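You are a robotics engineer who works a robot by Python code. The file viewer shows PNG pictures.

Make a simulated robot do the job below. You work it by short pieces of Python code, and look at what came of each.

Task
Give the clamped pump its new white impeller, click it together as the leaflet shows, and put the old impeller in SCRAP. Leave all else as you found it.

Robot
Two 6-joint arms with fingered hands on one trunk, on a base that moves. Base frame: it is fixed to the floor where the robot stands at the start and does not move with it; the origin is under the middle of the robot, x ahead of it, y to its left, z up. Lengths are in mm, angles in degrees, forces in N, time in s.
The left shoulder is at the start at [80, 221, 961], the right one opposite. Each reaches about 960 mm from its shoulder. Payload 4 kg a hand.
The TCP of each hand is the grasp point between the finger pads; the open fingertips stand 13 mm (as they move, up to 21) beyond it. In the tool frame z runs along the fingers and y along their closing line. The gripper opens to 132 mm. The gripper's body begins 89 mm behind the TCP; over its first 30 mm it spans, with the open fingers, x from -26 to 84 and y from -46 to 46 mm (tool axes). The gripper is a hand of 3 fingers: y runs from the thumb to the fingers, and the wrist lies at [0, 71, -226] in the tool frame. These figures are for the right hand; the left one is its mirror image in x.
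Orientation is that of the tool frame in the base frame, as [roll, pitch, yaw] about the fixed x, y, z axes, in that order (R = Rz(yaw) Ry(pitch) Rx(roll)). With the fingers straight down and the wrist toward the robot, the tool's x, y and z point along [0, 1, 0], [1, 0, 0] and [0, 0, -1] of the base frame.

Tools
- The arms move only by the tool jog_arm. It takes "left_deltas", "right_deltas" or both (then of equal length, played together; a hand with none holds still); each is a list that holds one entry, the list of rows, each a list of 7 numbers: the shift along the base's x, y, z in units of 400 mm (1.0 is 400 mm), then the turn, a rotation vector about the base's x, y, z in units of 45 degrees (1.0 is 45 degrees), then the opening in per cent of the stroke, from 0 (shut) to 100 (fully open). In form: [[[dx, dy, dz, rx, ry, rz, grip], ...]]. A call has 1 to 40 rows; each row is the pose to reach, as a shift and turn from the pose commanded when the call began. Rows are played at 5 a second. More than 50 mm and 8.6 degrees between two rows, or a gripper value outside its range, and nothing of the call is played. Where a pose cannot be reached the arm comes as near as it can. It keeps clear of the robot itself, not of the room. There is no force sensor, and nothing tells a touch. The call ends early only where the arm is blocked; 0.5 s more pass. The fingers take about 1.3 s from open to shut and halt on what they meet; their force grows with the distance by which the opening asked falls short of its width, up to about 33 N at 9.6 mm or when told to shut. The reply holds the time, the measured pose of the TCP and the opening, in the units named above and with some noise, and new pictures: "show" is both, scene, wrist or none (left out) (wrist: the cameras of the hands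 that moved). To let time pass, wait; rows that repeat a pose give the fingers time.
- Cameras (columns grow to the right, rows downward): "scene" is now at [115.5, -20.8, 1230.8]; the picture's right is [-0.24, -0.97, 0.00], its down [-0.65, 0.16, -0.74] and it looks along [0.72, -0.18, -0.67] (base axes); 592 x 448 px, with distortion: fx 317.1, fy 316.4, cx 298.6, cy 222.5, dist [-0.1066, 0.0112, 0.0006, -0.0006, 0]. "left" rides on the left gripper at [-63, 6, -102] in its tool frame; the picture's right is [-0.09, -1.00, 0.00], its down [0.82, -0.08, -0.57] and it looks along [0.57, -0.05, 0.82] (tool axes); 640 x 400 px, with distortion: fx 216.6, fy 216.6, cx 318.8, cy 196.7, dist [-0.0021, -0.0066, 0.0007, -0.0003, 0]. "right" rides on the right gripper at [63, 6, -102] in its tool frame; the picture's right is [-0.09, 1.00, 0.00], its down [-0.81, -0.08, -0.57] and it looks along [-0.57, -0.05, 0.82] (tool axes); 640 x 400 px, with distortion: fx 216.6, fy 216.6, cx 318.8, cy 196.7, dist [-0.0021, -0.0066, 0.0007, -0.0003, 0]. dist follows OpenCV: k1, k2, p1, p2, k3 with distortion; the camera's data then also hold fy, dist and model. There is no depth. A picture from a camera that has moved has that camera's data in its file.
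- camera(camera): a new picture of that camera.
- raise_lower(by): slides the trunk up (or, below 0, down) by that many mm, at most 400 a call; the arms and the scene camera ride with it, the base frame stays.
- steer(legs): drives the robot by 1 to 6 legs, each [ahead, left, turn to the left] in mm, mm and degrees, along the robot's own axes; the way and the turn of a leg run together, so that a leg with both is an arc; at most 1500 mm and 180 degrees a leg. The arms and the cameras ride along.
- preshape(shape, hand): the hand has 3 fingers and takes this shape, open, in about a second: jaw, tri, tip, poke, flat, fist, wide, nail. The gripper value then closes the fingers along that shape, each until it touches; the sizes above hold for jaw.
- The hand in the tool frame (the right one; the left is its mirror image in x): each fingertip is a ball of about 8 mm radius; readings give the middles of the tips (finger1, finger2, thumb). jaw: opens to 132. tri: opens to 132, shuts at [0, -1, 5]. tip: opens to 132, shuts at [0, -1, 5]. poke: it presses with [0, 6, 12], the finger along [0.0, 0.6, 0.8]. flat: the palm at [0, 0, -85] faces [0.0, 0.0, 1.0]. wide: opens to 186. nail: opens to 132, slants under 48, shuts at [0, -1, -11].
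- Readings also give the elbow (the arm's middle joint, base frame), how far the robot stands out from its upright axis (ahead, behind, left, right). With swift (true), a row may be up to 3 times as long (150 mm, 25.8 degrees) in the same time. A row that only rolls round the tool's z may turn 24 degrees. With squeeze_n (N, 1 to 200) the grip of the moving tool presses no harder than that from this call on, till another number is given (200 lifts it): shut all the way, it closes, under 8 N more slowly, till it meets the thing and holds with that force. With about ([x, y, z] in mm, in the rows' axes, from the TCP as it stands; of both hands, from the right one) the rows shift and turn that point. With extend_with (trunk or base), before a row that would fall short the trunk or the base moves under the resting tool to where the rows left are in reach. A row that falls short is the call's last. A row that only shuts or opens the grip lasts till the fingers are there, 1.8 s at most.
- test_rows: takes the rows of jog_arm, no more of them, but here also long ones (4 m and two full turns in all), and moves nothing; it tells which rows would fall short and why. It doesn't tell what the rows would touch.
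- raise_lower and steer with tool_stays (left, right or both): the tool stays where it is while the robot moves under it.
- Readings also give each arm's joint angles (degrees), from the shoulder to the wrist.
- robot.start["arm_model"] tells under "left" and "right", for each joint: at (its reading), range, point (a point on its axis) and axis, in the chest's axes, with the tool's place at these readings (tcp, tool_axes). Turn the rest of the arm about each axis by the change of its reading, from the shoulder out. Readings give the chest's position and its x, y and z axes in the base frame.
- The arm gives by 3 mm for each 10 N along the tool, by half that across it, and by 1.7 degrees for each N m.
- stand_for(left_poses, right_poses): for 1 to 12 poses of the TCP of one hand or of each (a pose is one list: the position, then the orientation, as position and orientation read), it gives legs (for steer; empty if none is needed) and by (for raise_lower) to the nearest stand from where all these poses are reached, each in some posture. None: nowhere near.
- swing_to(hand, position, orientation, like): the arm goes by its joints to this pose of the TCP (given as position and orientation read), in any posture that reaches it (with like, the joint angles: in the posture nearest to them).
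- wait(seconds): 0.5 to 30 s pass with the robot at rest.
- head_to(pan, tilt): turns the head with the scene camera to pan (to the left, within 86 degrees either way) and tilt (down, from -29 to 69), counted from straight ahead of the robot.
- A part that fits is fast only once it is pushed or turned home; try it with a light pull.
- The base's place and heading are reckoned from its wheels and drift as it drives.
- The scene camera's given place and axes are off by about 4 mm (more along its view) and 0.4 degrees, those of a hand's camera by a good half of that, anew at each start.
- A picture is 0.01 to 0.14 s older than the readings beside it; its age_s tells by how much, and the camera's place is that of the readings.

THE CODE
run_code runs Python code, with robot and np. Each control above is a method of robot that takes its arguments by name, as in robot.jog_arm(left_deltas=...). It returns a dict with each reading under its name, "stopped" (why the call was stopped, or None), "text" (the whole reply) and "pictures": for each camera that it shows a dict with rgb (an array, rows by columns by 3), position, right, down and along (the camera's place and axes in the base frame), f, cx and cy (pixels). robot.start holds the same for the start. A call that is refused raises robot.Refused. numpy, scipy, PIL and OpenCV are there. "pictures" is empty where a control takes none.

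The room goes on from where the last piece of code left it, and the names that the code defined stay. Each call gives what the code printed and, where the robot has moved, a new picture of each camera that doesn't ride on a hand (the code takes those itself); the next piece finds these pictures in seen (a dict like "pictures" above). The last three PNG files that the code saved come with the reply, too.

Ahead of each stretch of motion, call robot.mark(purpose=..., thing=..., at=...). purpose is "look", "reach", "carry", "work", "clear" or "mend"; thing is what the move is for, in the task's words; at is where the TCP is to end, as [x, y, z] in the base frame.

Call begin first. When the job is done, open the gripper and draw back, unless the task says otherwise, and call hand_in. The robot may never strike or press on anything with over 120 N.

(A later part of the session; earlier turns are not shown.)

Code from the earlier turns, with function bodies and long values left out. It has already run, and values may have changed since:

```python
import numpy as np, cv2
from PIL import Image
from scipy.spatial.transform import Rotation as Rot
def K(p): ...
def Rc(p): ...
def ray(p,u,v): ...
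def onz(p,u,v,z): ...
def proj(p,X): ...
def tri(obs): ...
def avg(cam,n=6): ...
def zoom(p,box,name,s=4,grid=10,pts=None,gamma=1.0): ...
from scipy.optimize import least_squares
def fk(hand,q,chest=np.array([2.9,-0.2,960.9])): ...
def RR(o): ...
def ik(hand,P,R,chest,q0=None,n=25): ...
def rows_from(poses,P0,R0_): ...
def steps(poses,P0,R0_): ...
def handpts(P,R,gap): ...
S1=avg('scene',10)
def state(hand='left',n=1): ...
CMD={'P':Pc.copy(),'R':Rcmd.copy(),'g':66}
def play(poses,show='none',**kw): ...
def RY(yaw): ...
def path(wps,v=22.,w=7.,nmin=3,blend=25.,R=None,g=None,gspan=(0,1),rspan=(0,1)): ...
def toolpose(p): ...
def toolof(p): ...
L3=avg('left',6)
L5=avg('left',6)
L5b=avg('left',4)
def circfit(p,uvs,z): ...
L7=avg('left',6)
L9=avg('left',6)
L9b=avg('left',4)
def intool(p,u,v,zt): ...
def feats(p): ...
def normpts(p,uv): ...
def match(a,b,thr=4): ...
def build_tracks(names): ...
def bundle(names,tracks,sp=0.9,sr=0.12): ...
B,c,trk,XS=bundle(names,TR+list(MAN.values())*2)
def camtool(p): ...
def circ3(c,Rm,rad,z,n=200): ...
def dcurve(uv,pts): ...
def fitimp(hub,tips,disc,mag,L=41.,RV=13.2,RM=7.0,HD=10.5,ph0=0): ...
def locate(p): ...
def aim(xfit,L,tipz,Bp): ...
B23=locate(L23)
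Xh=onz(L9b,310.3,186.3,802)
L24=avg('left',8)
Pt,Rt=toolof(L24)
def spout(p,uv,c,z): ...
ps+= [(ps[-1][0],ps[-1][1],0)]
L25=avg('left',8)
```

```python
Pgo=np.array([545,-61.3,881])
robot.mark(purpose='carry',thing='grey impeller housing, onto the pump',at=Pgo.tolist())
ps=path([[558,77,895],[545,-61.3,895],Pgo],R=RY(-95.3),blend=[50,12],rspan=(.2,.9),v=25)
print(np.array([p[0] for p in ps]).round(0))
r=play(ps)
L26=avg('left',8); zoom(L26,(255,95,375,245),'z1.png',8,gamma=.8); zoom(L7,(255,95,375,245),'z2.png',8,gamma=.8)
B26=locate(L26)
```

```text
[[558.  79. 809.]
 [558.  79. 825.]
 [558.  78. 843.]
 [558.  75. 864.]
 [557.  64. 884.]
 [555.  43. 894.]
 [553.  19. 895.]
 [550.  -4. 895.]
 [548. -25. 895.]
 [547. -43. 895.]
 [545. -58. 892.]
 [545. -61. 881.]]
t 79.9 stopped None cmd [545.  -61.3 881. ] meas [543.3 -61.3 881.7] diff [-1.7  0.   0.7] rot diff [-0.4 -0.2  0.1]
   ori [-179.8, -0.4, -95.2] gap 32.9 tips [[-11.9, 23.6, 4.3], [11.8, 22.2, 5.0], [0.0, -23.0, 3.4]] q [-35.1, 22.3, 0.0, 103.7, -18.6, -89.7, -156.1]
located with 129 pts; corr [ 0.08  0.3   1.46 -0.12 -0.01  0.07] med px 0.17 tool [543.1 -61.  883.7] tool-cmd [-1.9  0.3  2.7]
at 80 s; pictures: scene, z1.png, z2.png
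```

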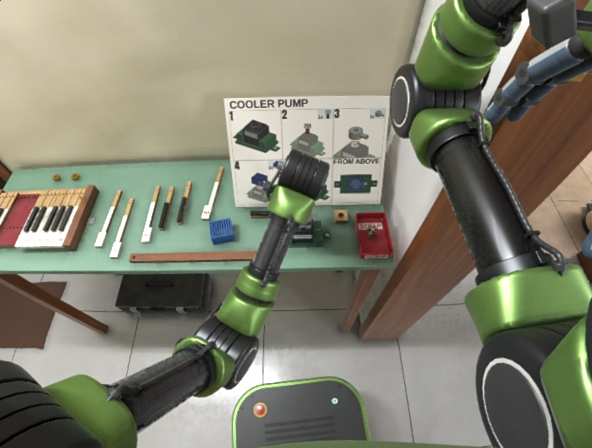

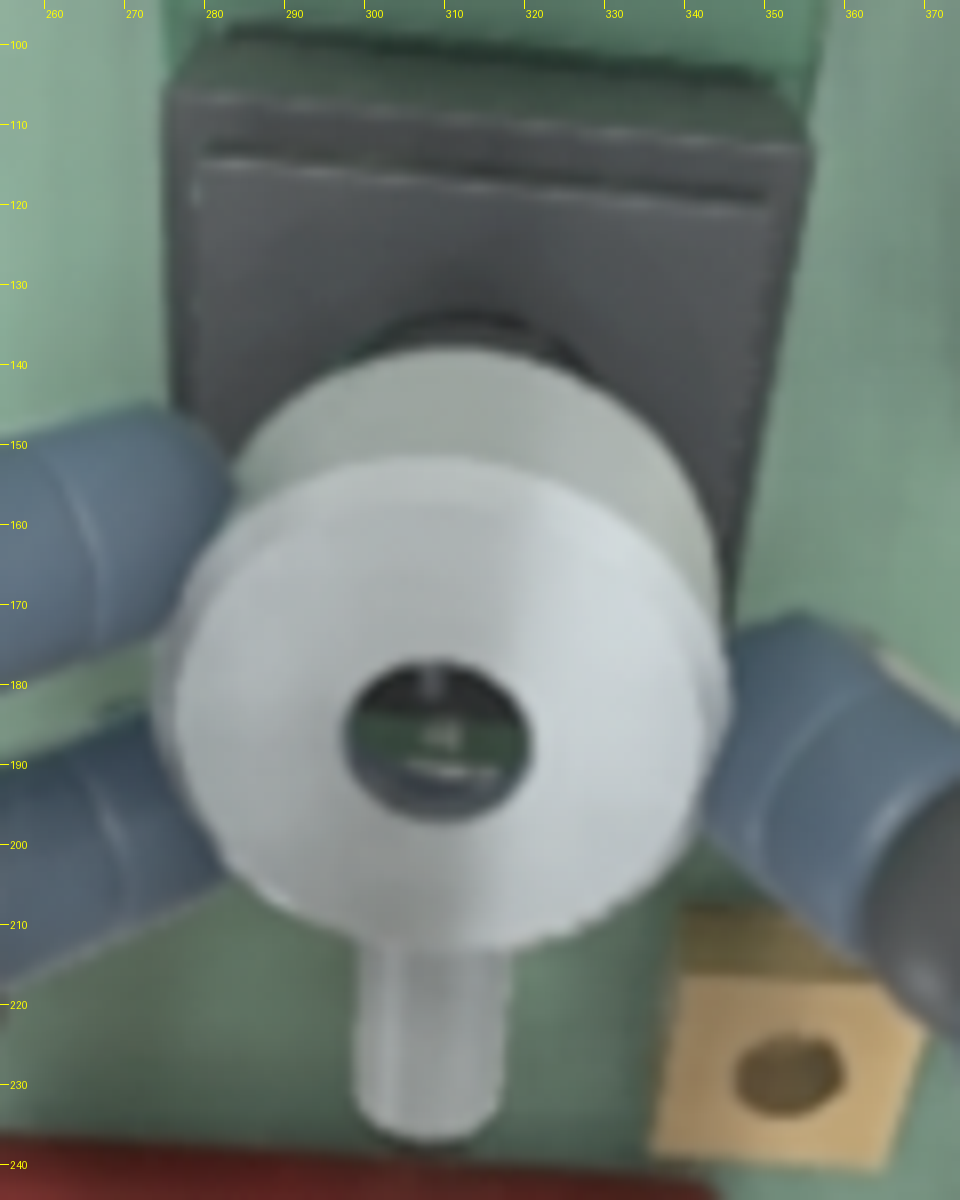

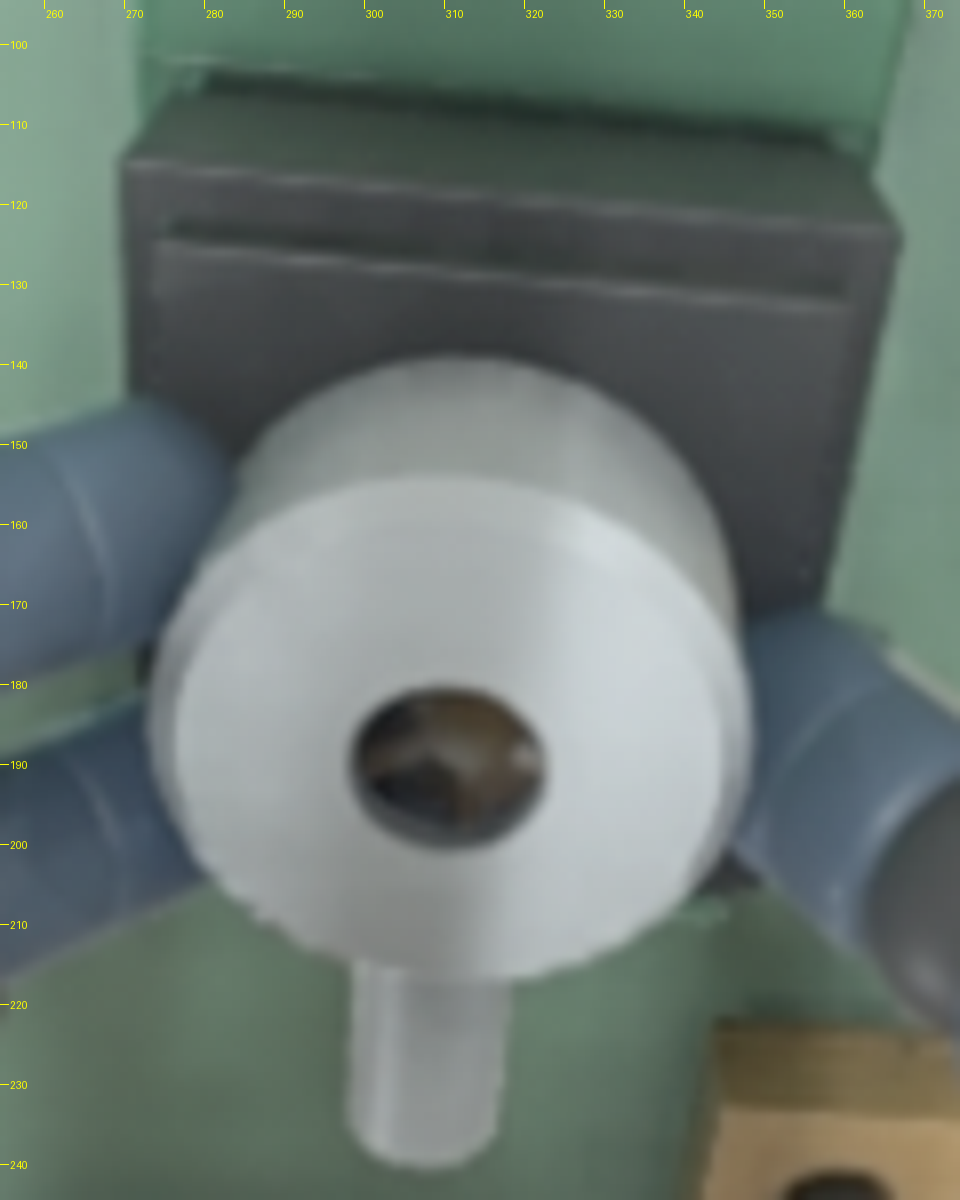

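```python
def fithous(p,top,bot,hole,sp,x0,R=19.5,H=20.):
    def f(x):
        c=x[:3]; Rm=Rot.from_rotvec(np.radians([x[3],x[4],0])).as_matrix()
        e=dcurve(proj(p,circ3(c,Rm,R,0)),np.array(top,float))+dcurve(proj(p,circ3(c,Rm,R,-H)),np.array(bot,float))
        e+=list(proj(p,c+Rm@[0,0,1.0])[0]-hole)
        return np.r_[e,x[3:5]/3]
    s=least_squares(f,[*x0,0,0]); x=s.x; Rm=Rot.from_rotvec(np.radians([x[3],x[4],0])).as_matrix()
    print('top',x[:3].round(1),'tilt',x[3:].round(1),'bottom',(x[:3]+Rm@[0,0,-H]).round(1),'rms',np.sqrt(np.mean(s.fun**2)).round(2),'spout',spout(p,sp,x[:2],x[2]-8.5))
    return x
x7=fithous(B['L7'],[(272.8,184),(348.7,187),(310,153.5),(290,158.7),(331,158.7),(285,206.5),(337,208),(320,216.7)],[(312,138.7),(296,143),(330,143.3),(287,150),(340,153)],(310.6,190.6),(307.5,233),[538.6,-60.5,863.5])
x26=fithous(B26,[(273.3,182),(345.8,183),(308,151.3),(289,156.8),(329,156.5),(285,204),(335,205),(319,212.7)],[(311,137.5),(295,142),(328,142),(286,149),(338,152)],(309.2,187),(308,230),[538.6,-60.5,887])
print((x7-x26).round(1), toolof(B['L7'])[0]-x7[:3], toolof(B26)[0]-x26[:3])
```

```text
top [537.2 -60.8 863.2] tilt [-0.5 -0.9] bottom [537.5 -61.  843.2] rms 0.47 spout (np.float64(-94.8), np.float64(41.0))
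top [538.1 -60.2 886. ] tilt [-0.9 -1. ] bottom [538.5 -60.5 866. ] rms 0.32 spout (np.float64(-93.2), np.float64(41.5))
[ -0.9  -0.6 -22.8   0.4   0.1] [ 4.11825006 -1.73579931 -6.83740135] [ 5.00504663 -0.7815051  -2.27841522]
at 80 s; pictures: none, as the robot has not moved
```

```python
P=CMD['P']+[0.1,-0.3,0]; R=RY(-96.8)
robot.mark(purpose='carry',thing='grey impeller housing, onto the pump',at=(P+[0,0,-22.3]).tolist())
r=play([(P+[0,0,-dz],R,0) for dz in (2.5,6,10.5,15,18.5,21,22.3)])
L27=avg('left',8); zoom(L27,(255,95,375,245),'z1.png',8,gamma=.8)
B27=locate(L27)
```

```text
t 81.5 stopped None cmd [545.1 -61.6 858.7] meas [542.9 -61.7 860.4] diff [-2.2 -0.1  1.7] rot diff [-0.3  0.  -0. ]
   ori [-180.0, -0.3, -96.8] gap 32.7 tips [[-11.9, 23.6, 4.3], [11.8, 22.2, 5.0], [0.0, -23.0, 3.4]] q [-34.9, 20.7, 0.0, 102.1, -17.5, -86.3, -156.4]
located with 105 pts; corr [ 0.04 -0.45  0.21  0.08  0.01  0.02] med px 0.17 tool [543.  -61.5 861.7] tool-cmd [-2.1  0.1  3. ]
at 82 s; pictures: scene, z1.png
```

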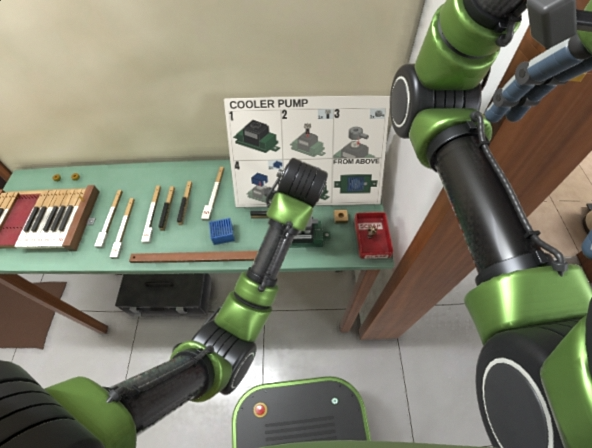

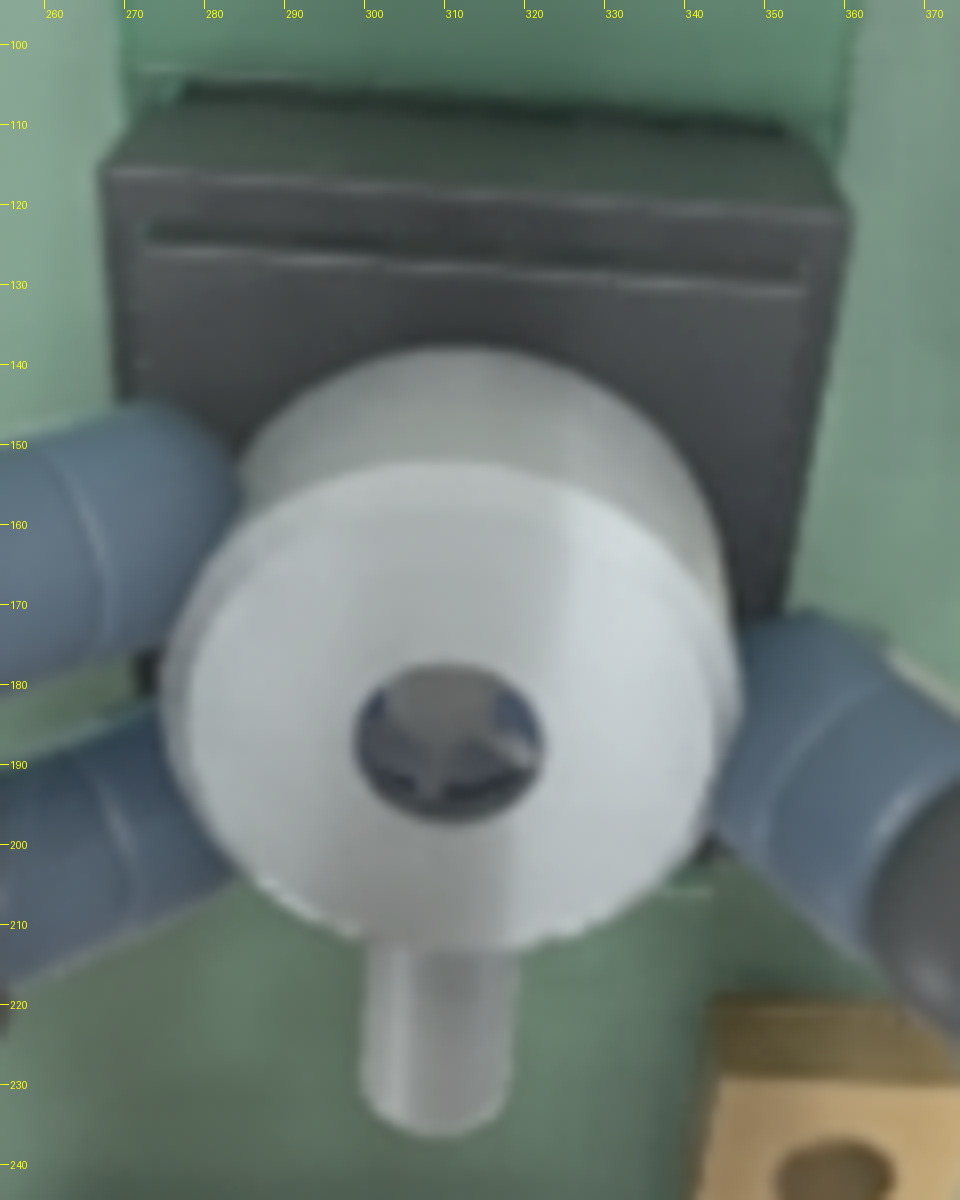

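```python
P=CMD['P'].copy(); R=CMD['R']; SEAT_H=P.copy()
robot.mark(purpose='work',thing='grey impeller housing: click it home',at=(P+[0,0,-1]).tolist())
r=play([(P+[0,0,-dz],R,0) for dz in (2,4.5,7,9,9)])
L28=avg('left',8); zoom(L28,(255,95,375,245),'z1.png',8,gamma=.8)
B28=locate(L28)
```

```text
t 82.6 stopped None cmd [545.1 -61.6 849.7] meas [544.4 -62.2 858.8] diff [-0.7 -0.6  9.1] rot diff [-0.4 -0.2  0.1]
   ori [-179.8, -0.4, -96.7] gap 33.4 tips [[-12.1, 22.7, 4.3], [11.4, 22.3, 4.2], [0.0, -23.0, 3.4]] q [-34.8, 20.5, 0.0, 101.8, -17.4, -85.6, -156.2]
located with 111 pts; corr [ 0.5   0.74 -0.06 -0.01 -0.03  0.07] med px 0.15 tool [542.5 -62.  859.2] tool-cmd [-2.6 -0.4  9.5]
at 83 s; pictures: scene, z1.png
```

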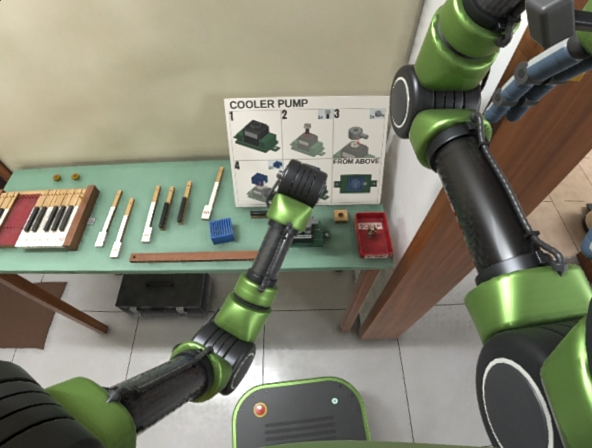

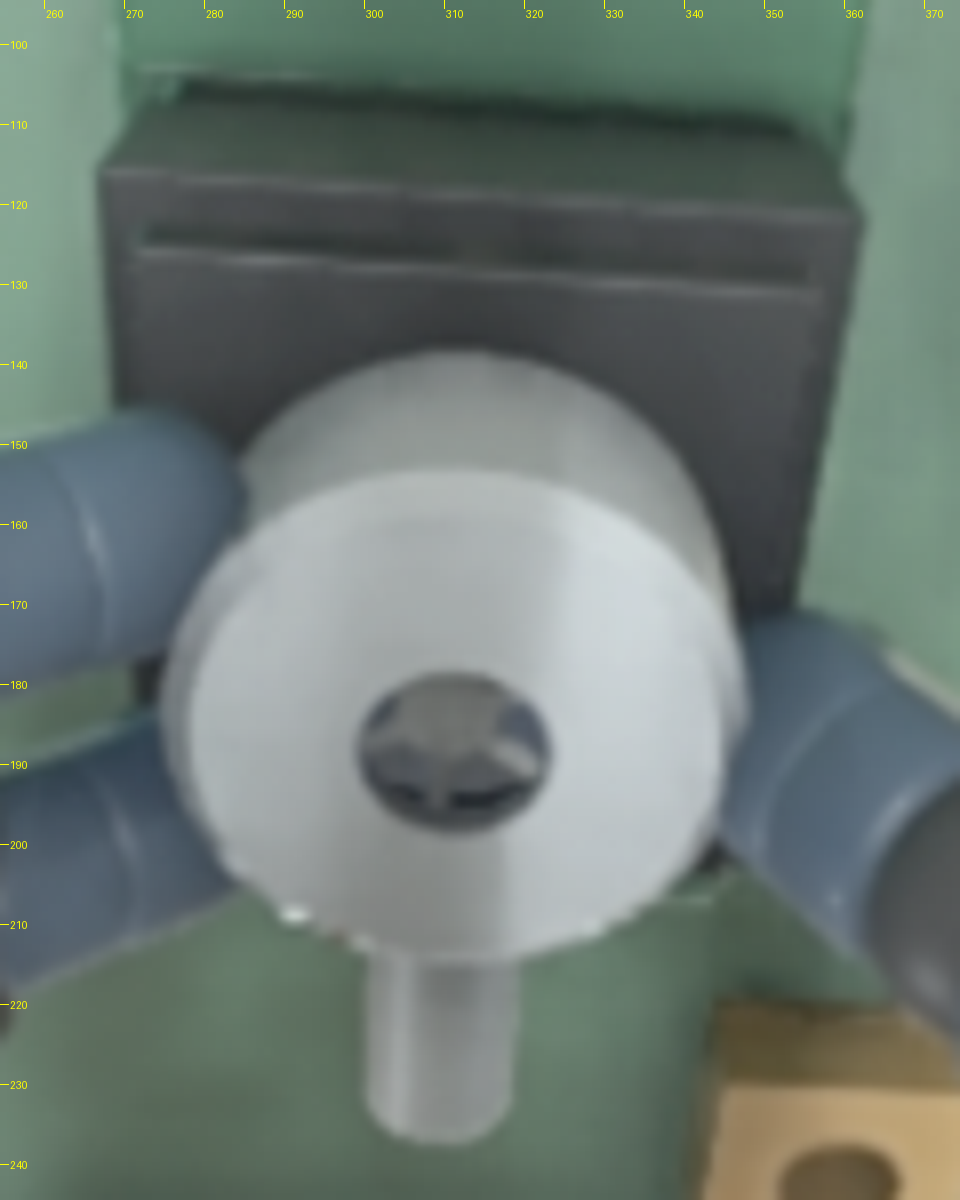

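```python
x28=fithous(B28,[(274.3,183),(348,184.5),(310,152.7),(291,158),(331,158),(286,205),(337,206),(320,214)],[(312,138),(296,142.5),(330,142.7),(287,149.5),(340,152)],(311.2,188.4),(309.3,231),[538.6,-60.5,863.5])
R=CMD['R']
robot.mark(purpose='work',thing='grey impeller housing: try it with a light pull',at=[545.1,-61.6,859.3])
r=play([(np.array([545.1,-61.6,z]),R,0) for z in (853.5,857,859.3)])
L29=avg('left',8); zoom(L29,(255,95,375,245),'z1.png',8,gamma=.8)
B29=locate(L29)
```

```text
top [538.5 -60.9 863.1] tilt [-0.1 -1. ] bottom [538.9 -60.9 843.1] rms 0.29 spout (np.float64(-94.8), np.float64(41.2))
t 83.5 stopped None cmd [545.1 -61.6 859.3] meas [541.6 -62.4 859. ] diff [-3.5 -0.8 -0.3] rot diff [-0.3  0.2  0.1]
   ori [179.8, -0.3, -96.7] gap 33.4 tips [[-12.1, 22.7, 4.3], [11.4, 22.3, 4.2], [0.0, -23.0, 3.4]] q [-34.8, 20.7, 0.0, 102.1, -17.4, -86.3, -156.4]
located with 99 pts; corr [-0.68 -1.54  1.64 -0.09  0.01  0.01] med px 0.17 tool [542.6 -61.8 860. ] tool-cmd [-2.5 -0.2  0.7]
at 83 s; pictures: scene, z1.png
```

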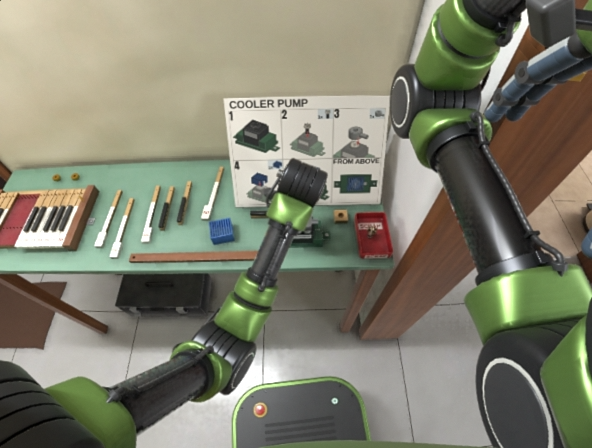

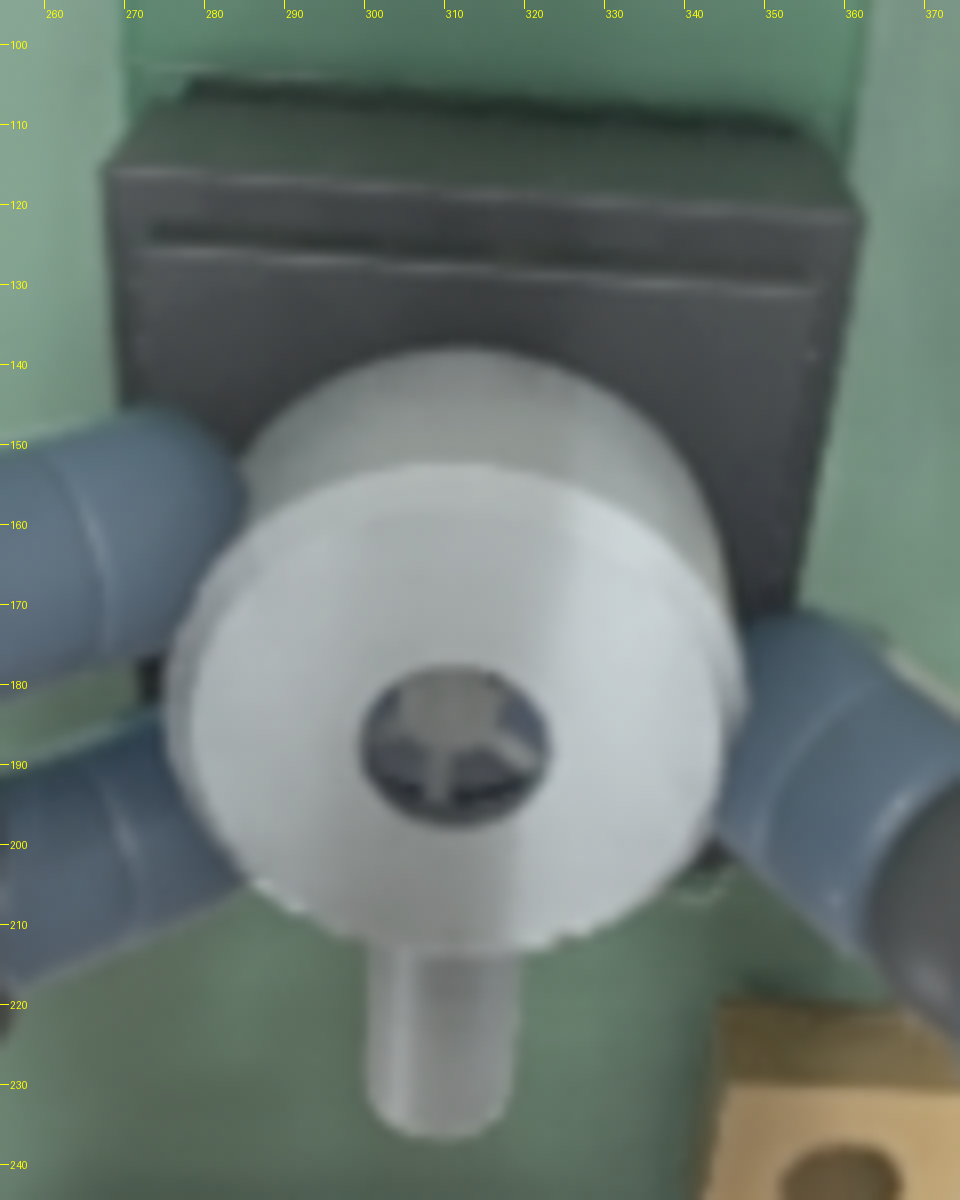

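```python
r=play([(np.array([545.1,-61.6,861.5]),R,0)]*2)
L30=avg('left',8); zoom(L30,(255,95,375,245),'z1.png',8,gamma=.8)
B30=locate(L30)
def shift(a,b,box):
    ga=cv2.cvtColor(a['rgb'],cv2.COLOR_RGB2GRAY).astype(np.float32); gb=cv2.cvtColor(b['rgb'],cv2.COLOR_RGB2GRAY).astype(np.float32)
    m=np.zeros(ga.shape,np.uint8); m[box[1]:box[3],box[0]:box[2]]=1
    W=np.eye(2,3,dtype=np.float32); cc,W=cv2.findTransformECC(ga,gb,W,cv2.MOTION_AFFINE,(3,100,1e-6),m,3)
    c=np.array([(box[0]+box[2])/2,(box[1]+box[3])/2,1]); return (W@c-c[:2]).round(2),round(float(np.sqrt(np.linalg.det(W[:,:2]))),4),round(cc,3)
for nm,b in (('L27',L27),('L29',L29),('L30',L30)):
    print(nm,'body',shift(L28,b,(260,95,370,135)),'housing',shift(L28,b,(290,145,335,240)),'leaflet',shift(L28,b,(440,100,620,220)))
```

```text
t 84.0 stopped None cmd [545.1 -61.6 861.5] meas [541.6 -62.5 859.2] diff [-3.5 -0.9 -2.3] rot diff [-0.3  0.3  0.1]
   ori [179.7, -0.3, -96.7] gap 33.4 tips [[-12.1, 22.7, 4.3], [11.4, 22.3, 4.2], [0.0, -23.0, 3.4]] q [-34.9, 20.7, 0.0, 102.1, -17.5, -86.5, -156.4]
located with 101 pts; corr [-0.78 -1.28  1.49 -0.02 -0.02 -0.06] med px 0.16 tool [542.5 -61.8 860.3] tool-cmd [-2.6 -0.2 -1.2]
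L27 body (array([-0.3 , -0.01]), 0.981, 0.997) housing (array([-0.38, -1.23]), 1.0114, 0.992) leaflet (array([-3.48, -0.43]), 0.9826, 1.0)
L29 body (array([ 0.5 , -0.12]), 0.9955, 0.998) housing (array([ 0.17, -0.67]), 1.0024, 0.996) leaflet (array([0.07, 0.17]), 0.9984, 1.0)
L30 body (array([ 0.65, -0.15]), 0.991, 0.997) housing (array([ 0.3 , -0.96]), 1.0015, 0.996) leaflet (array([-0.2 , -0.01]), 0.9964, 1.0)
at 84 s; pictures: scene, z1.png
```

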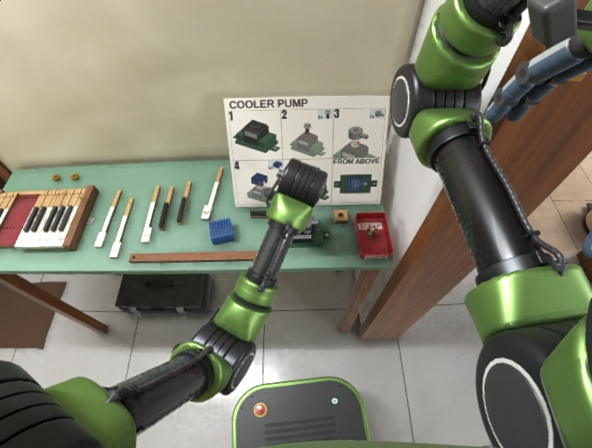

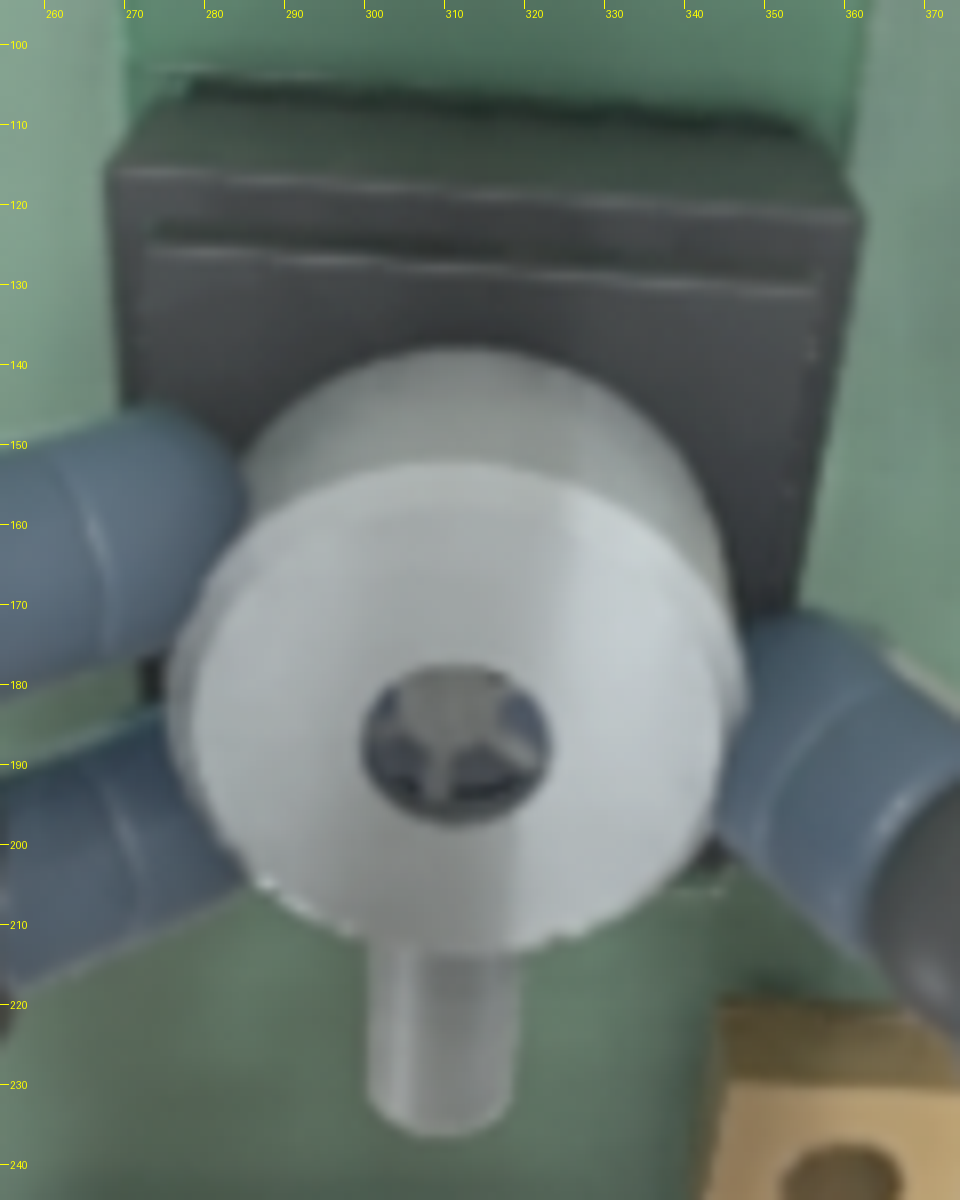

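```python
R=CMD['R']; P=np.array([545.1,-61.6,859.])
robot.mark(purpose='clear',thing='grey impeller housing',at=[545,-60,885])
r=play([(P,R,0),(P,R,46)])
L31=avg('left',6); B31=locate(L31); zoom(L31,(255,95,375,245),'z2.png',6,gamma=.8)
robot.mark(purpose='reach',thing='blue cover',at=[574,151,797])
ps=path([[545,-61.6,893],[574,151,885],[574,151,797]],R=RY(-83),blend=[18,40],rspan=(.15,.7),v=26,g=56,gspan=(.2,.6))
print(np.array([p[0] for p in ps]).round(0))
r=play(ps)
L32=avg('left',6); Image.fromarray(L32['rgb']).resize((1280,800),Image.BICUBIC).save('l.png')
print(shift(L5b,L32,(262,115,375,240)))
```

```text
t 85.2 stopped None cmd [545.1 -61.6 859. ] meas [543.5 -60.7 858.8] diff [-1.6  0.9 -0.2] rot diff [-0.2  0.   0. ]
   ori [180.0, -0.2, -96.8] gap 59.5 tips [[-12.2, 37.8, 5.7], [12.7, 38.6, 5.5], [0.5, -39.4, 3.9]] q [-34.8, 20.6, 0.0, 102.2, -17.5, -86.2, -156.5]
located with 111 pts; corr [ 0.23 -0.28 -0.08 -0.13  0.06  0.14] med px 0.21 tool [543.4 -60.2 861.2] tool-cmd [-1.7  1.4  2.2]
[[545. -62. 871.]
 [545. -59. 885.]
 [547. -45. 892.]
 [550. -25. 892.]
 [553.  -3. 891.]
 [556.  20. 890.]
 [559.  43. 889.]
 [563.  68. 888.]
 [566.  92. 887.]
 [569. 116. 886.]
 [572. 137. 879.]
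 [574. 149. 861.]
 [574. 151. 841.]
 [574. 151. 823.]
 [574. 151. 809.]
 [574. 151. 797.]]
t 89.3 stopped None cmd [574. 151. 797.] meas [573.2 151.8 798.2] diff [-0.8  0.8  1.2] rot diff [-0.1  0.1  0.1]
   ori [179.9, -0.1, -82.9] gap 73.3 tips [[-11.8, 43.3, 5.1], [10.9, 44.0, 5.4], [0.0, -45.6, 4.0]] q [-10.3, 10.1, 0.0, 106.0, -11.2, -77.6, -164.0]
(array([-0.89, -1.32]), 0.9932, 0.989)
at 89 s; pictures: scene, z2.png, l.png
```

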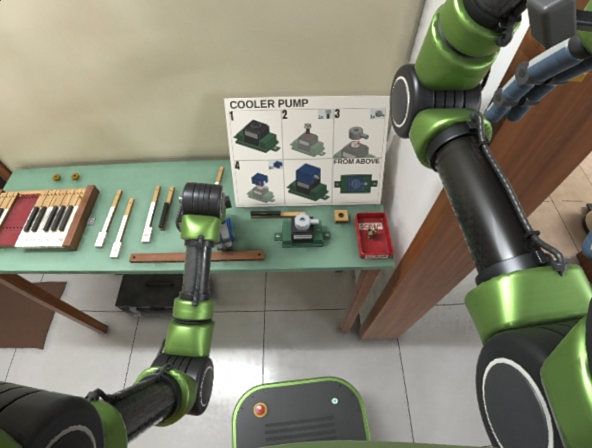

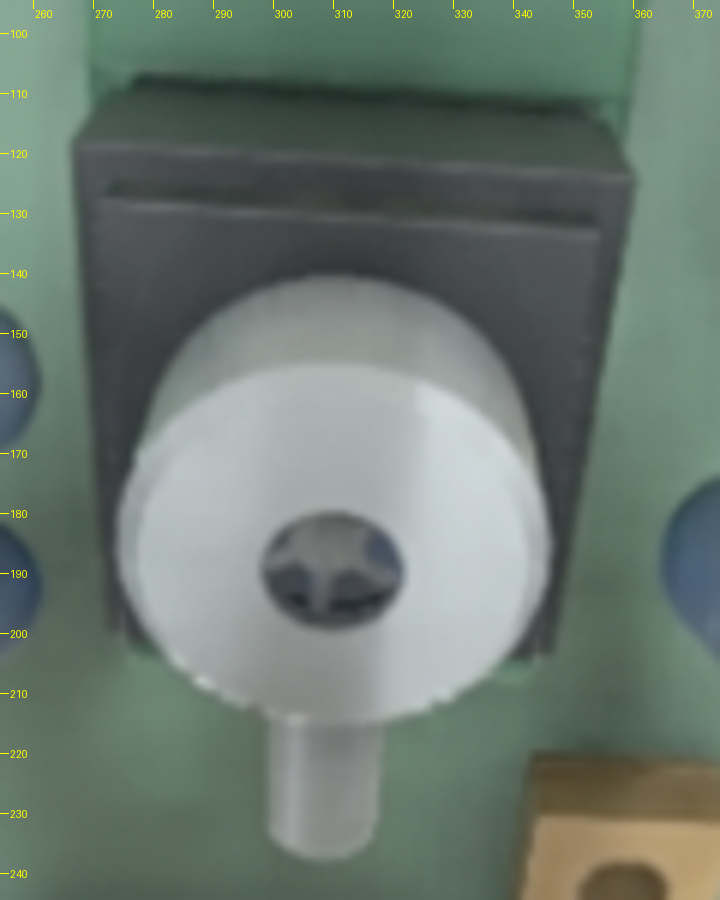

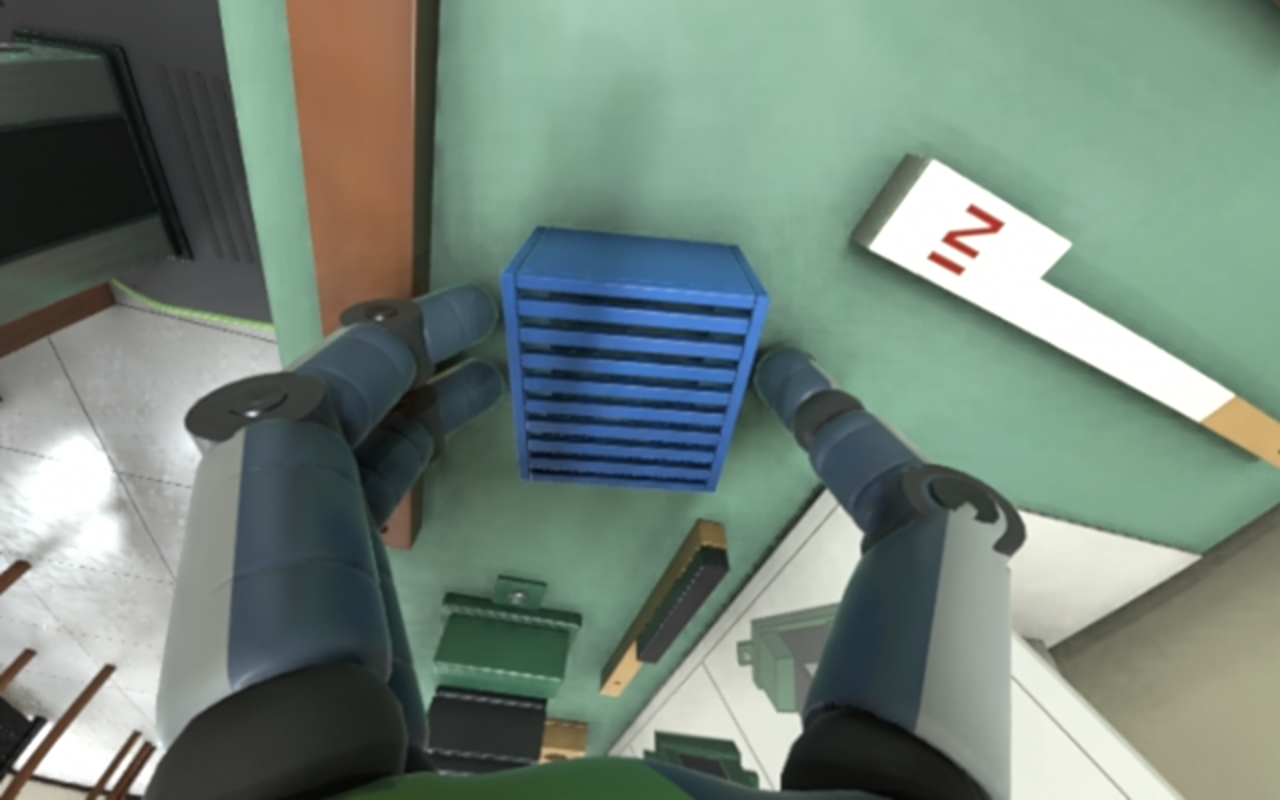

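```python
r=play([(CMD['P'],CMD['R'],0)])
L33=avg('left',6)
print(shift(L3,L33,(262,115,375,240)))
S5=avg('scene',8)
a=np.vstack([S1['rgb'][150:290,60:420],S5['rgb'][150:290,60:420]]); Image.fromarray(a).resize((1440,1120),Image.BICUBIC).save('z1.png')
def strip(ps_,box): return np.hstack([p['rgb'][box[1]:box[3],box[0]:box[2]] for p in ps_])
a=strip([L5,L5b,L32],(90,0,270,290)); Image.fromarray(a).resize((a.shape[1]*2,a.shape[0]*2),Image.BICUBIC).save('z2.png')
a=strip([L9,L9b,L24,L25],(90,0,270,290)); Image.fromarray(a).resize((a.shape[1]*2,a.shape[0]*2),Image.BICUBIC).save('z3.png')
```

```text
t 91.0 stopped None cmd [574. 151. 797.] meas [573.3 151.8 798.2] diff [-0.7  0.8  1.2] rot diff [-0.1  0.1  0.1]
   ori [179.9, -0.1, -82.9] gap 49.3 tips [[-12.2, 32.7, 5.1], [11.9, 32.7, 4.6], [0.7, -31.4, 3.0]] q [-10.3, 10.1, 0.0, 106.0, -11.2, -77.6, -164.0]
(array([-15.55,  -0.22]), 1.0952, 0.891)
at 91 s; pictures: scene, z1.png, z2.png, z3.png
```

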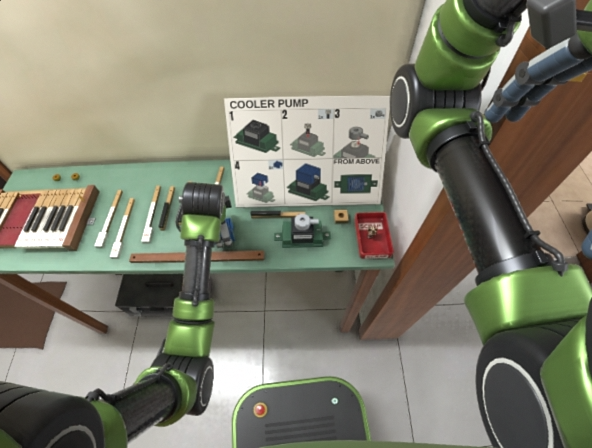

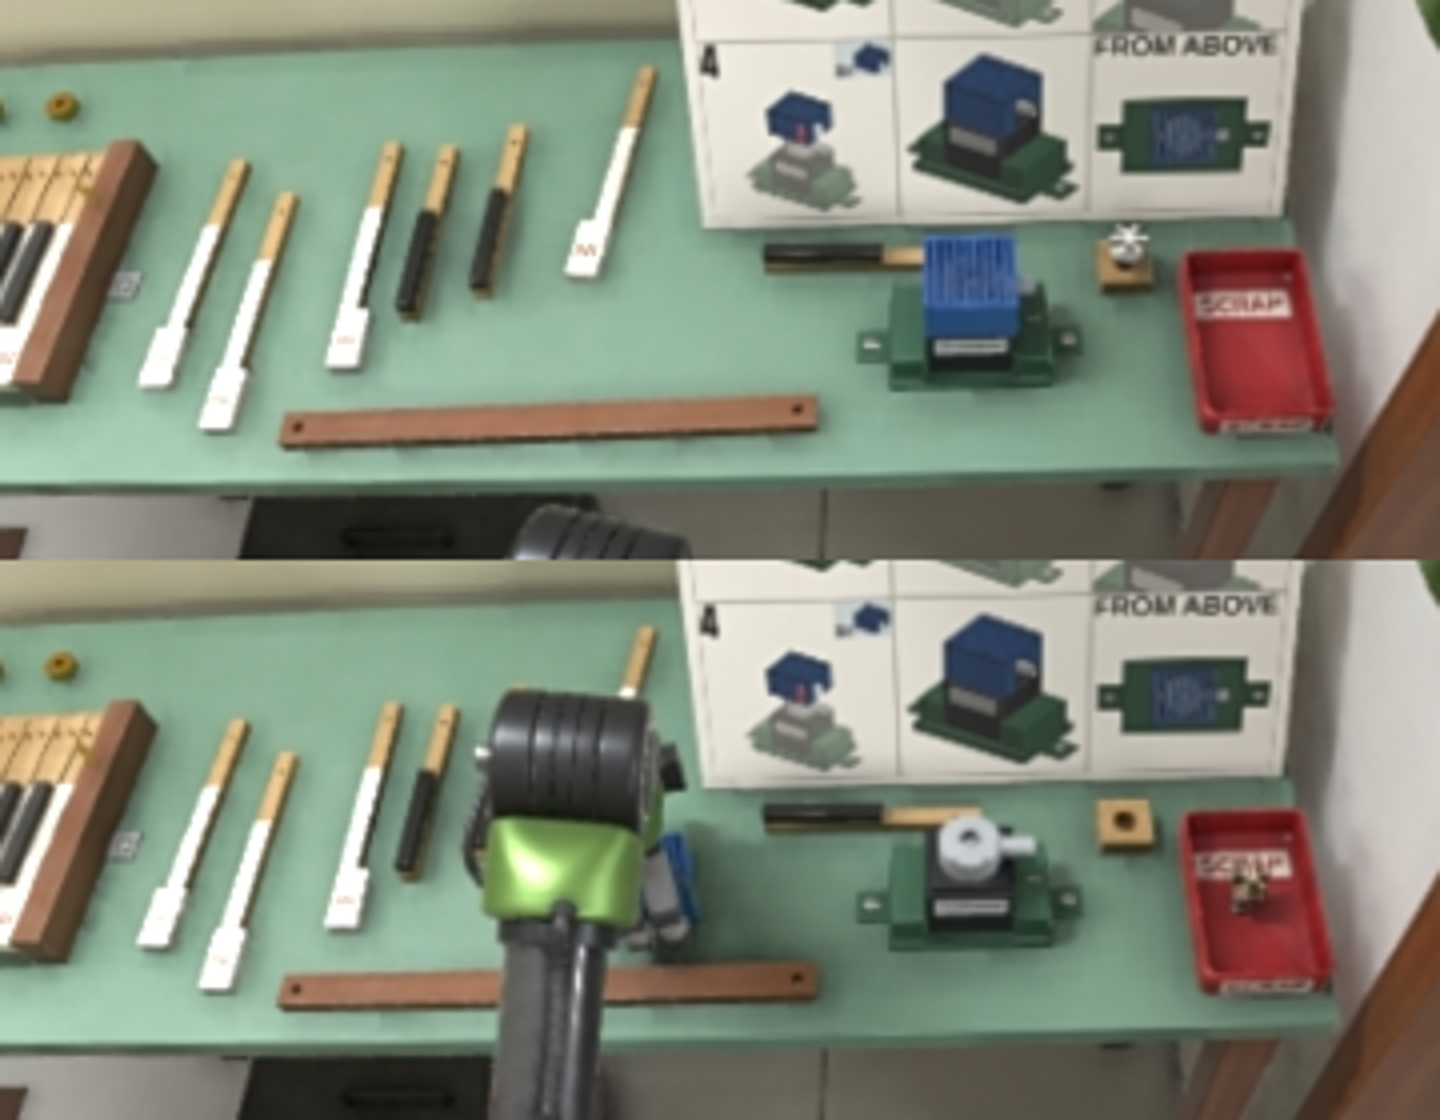

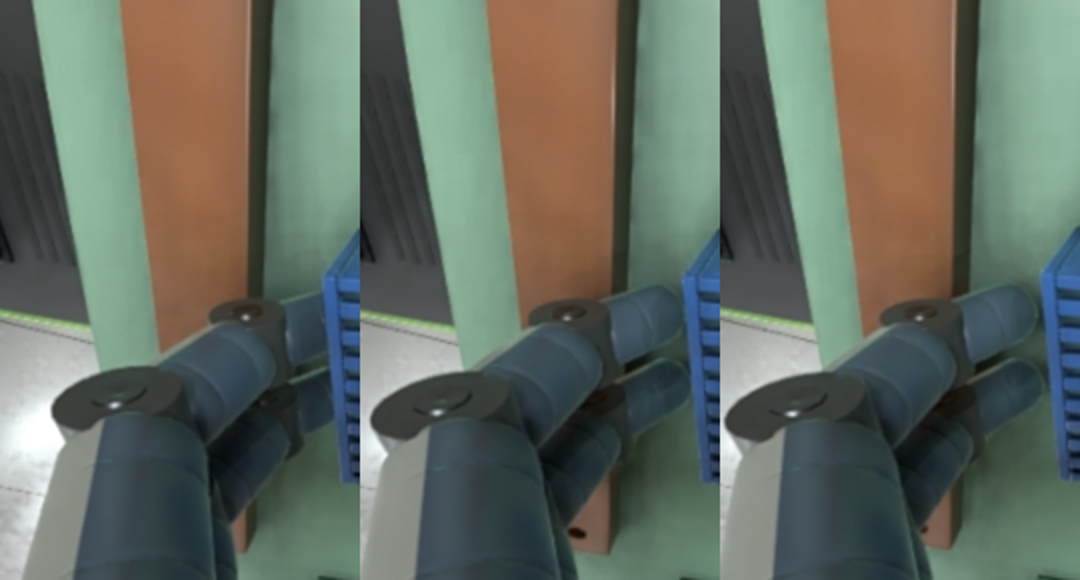

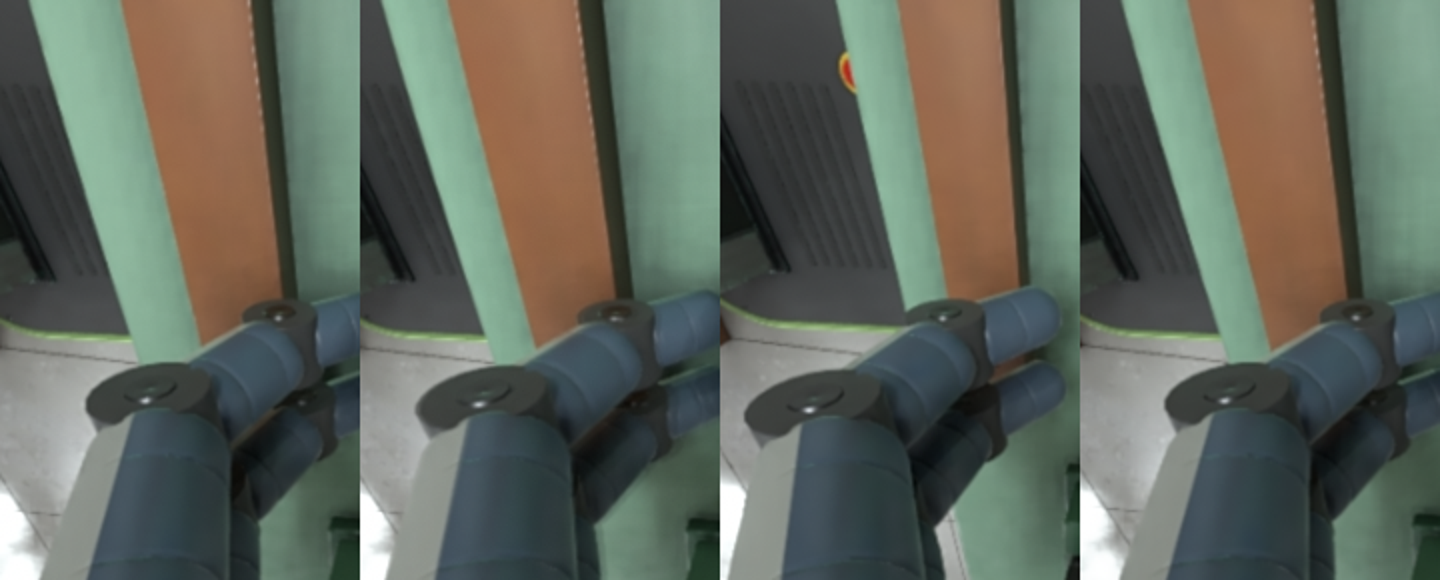

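```python
Pgo=np.array([542.7,-63.6,885])
robot.mark(purpose='carry',thing='blue cover, onto the pump',at=Pgo.tolist())
ps=path([[574,151,898],[542.7,-63.6,898],Pgo],R=RY(-95.2),blend=[60,12],rspan=(.15,.9),v=27)
print(np.array([p[0] for p in ps]).round(0))
r=play(ps)
L34=avg('left',8); zoom(L34,(240,85,400,260),'z1.png',7,gamma=.8); zoom(L3,(240,85,400,260),'z2.png',7,gamma=.8)
B34=locate(L34)
```

```text
[[574. 151. 809.]
 [574. 151. 825.]
 [574. 151. 843.]
 [573. 147. 864.]
 [572. 136. 883.]
 [569. 115. 895.]
 [565.  91. 898.]
 [562.  66. 898.]
 [558.  41. 898.]
 [554.  17. 898.]
 [551.  -6. 898.]
 [548. -26. 898.]
 [545. -45. 898.]
 [543. -60. 896.]
 [543. -64. 885.]]
t 94.6 stopped None cmd [542.7 -63.6 885. ] meas [540.5 -63.  885. ] diff [-2.2  0.6  0. ] rot diff [-0.1  0.2  0.1]
   ori [179.8, -0.1, -95.1] gap 49.2 tips [[-12.2, 32.7, 5.1], [11.9, 32.7, 4.6], [0.7, -31.4, 3.0]] q [-35.4, 22.8, 0.0, 103.7, -18.8, -90.5, -156.0]
located with 117 pts; corr [ 1.5  -0.7   1.16  0.08 -0.02  0.11] med px 0.16 tool [541.7 -63.3 886.8] tool-cmd [-1.   0.3  1.8]
at 95 s; pictures: scene, z1.png, z2.png
```

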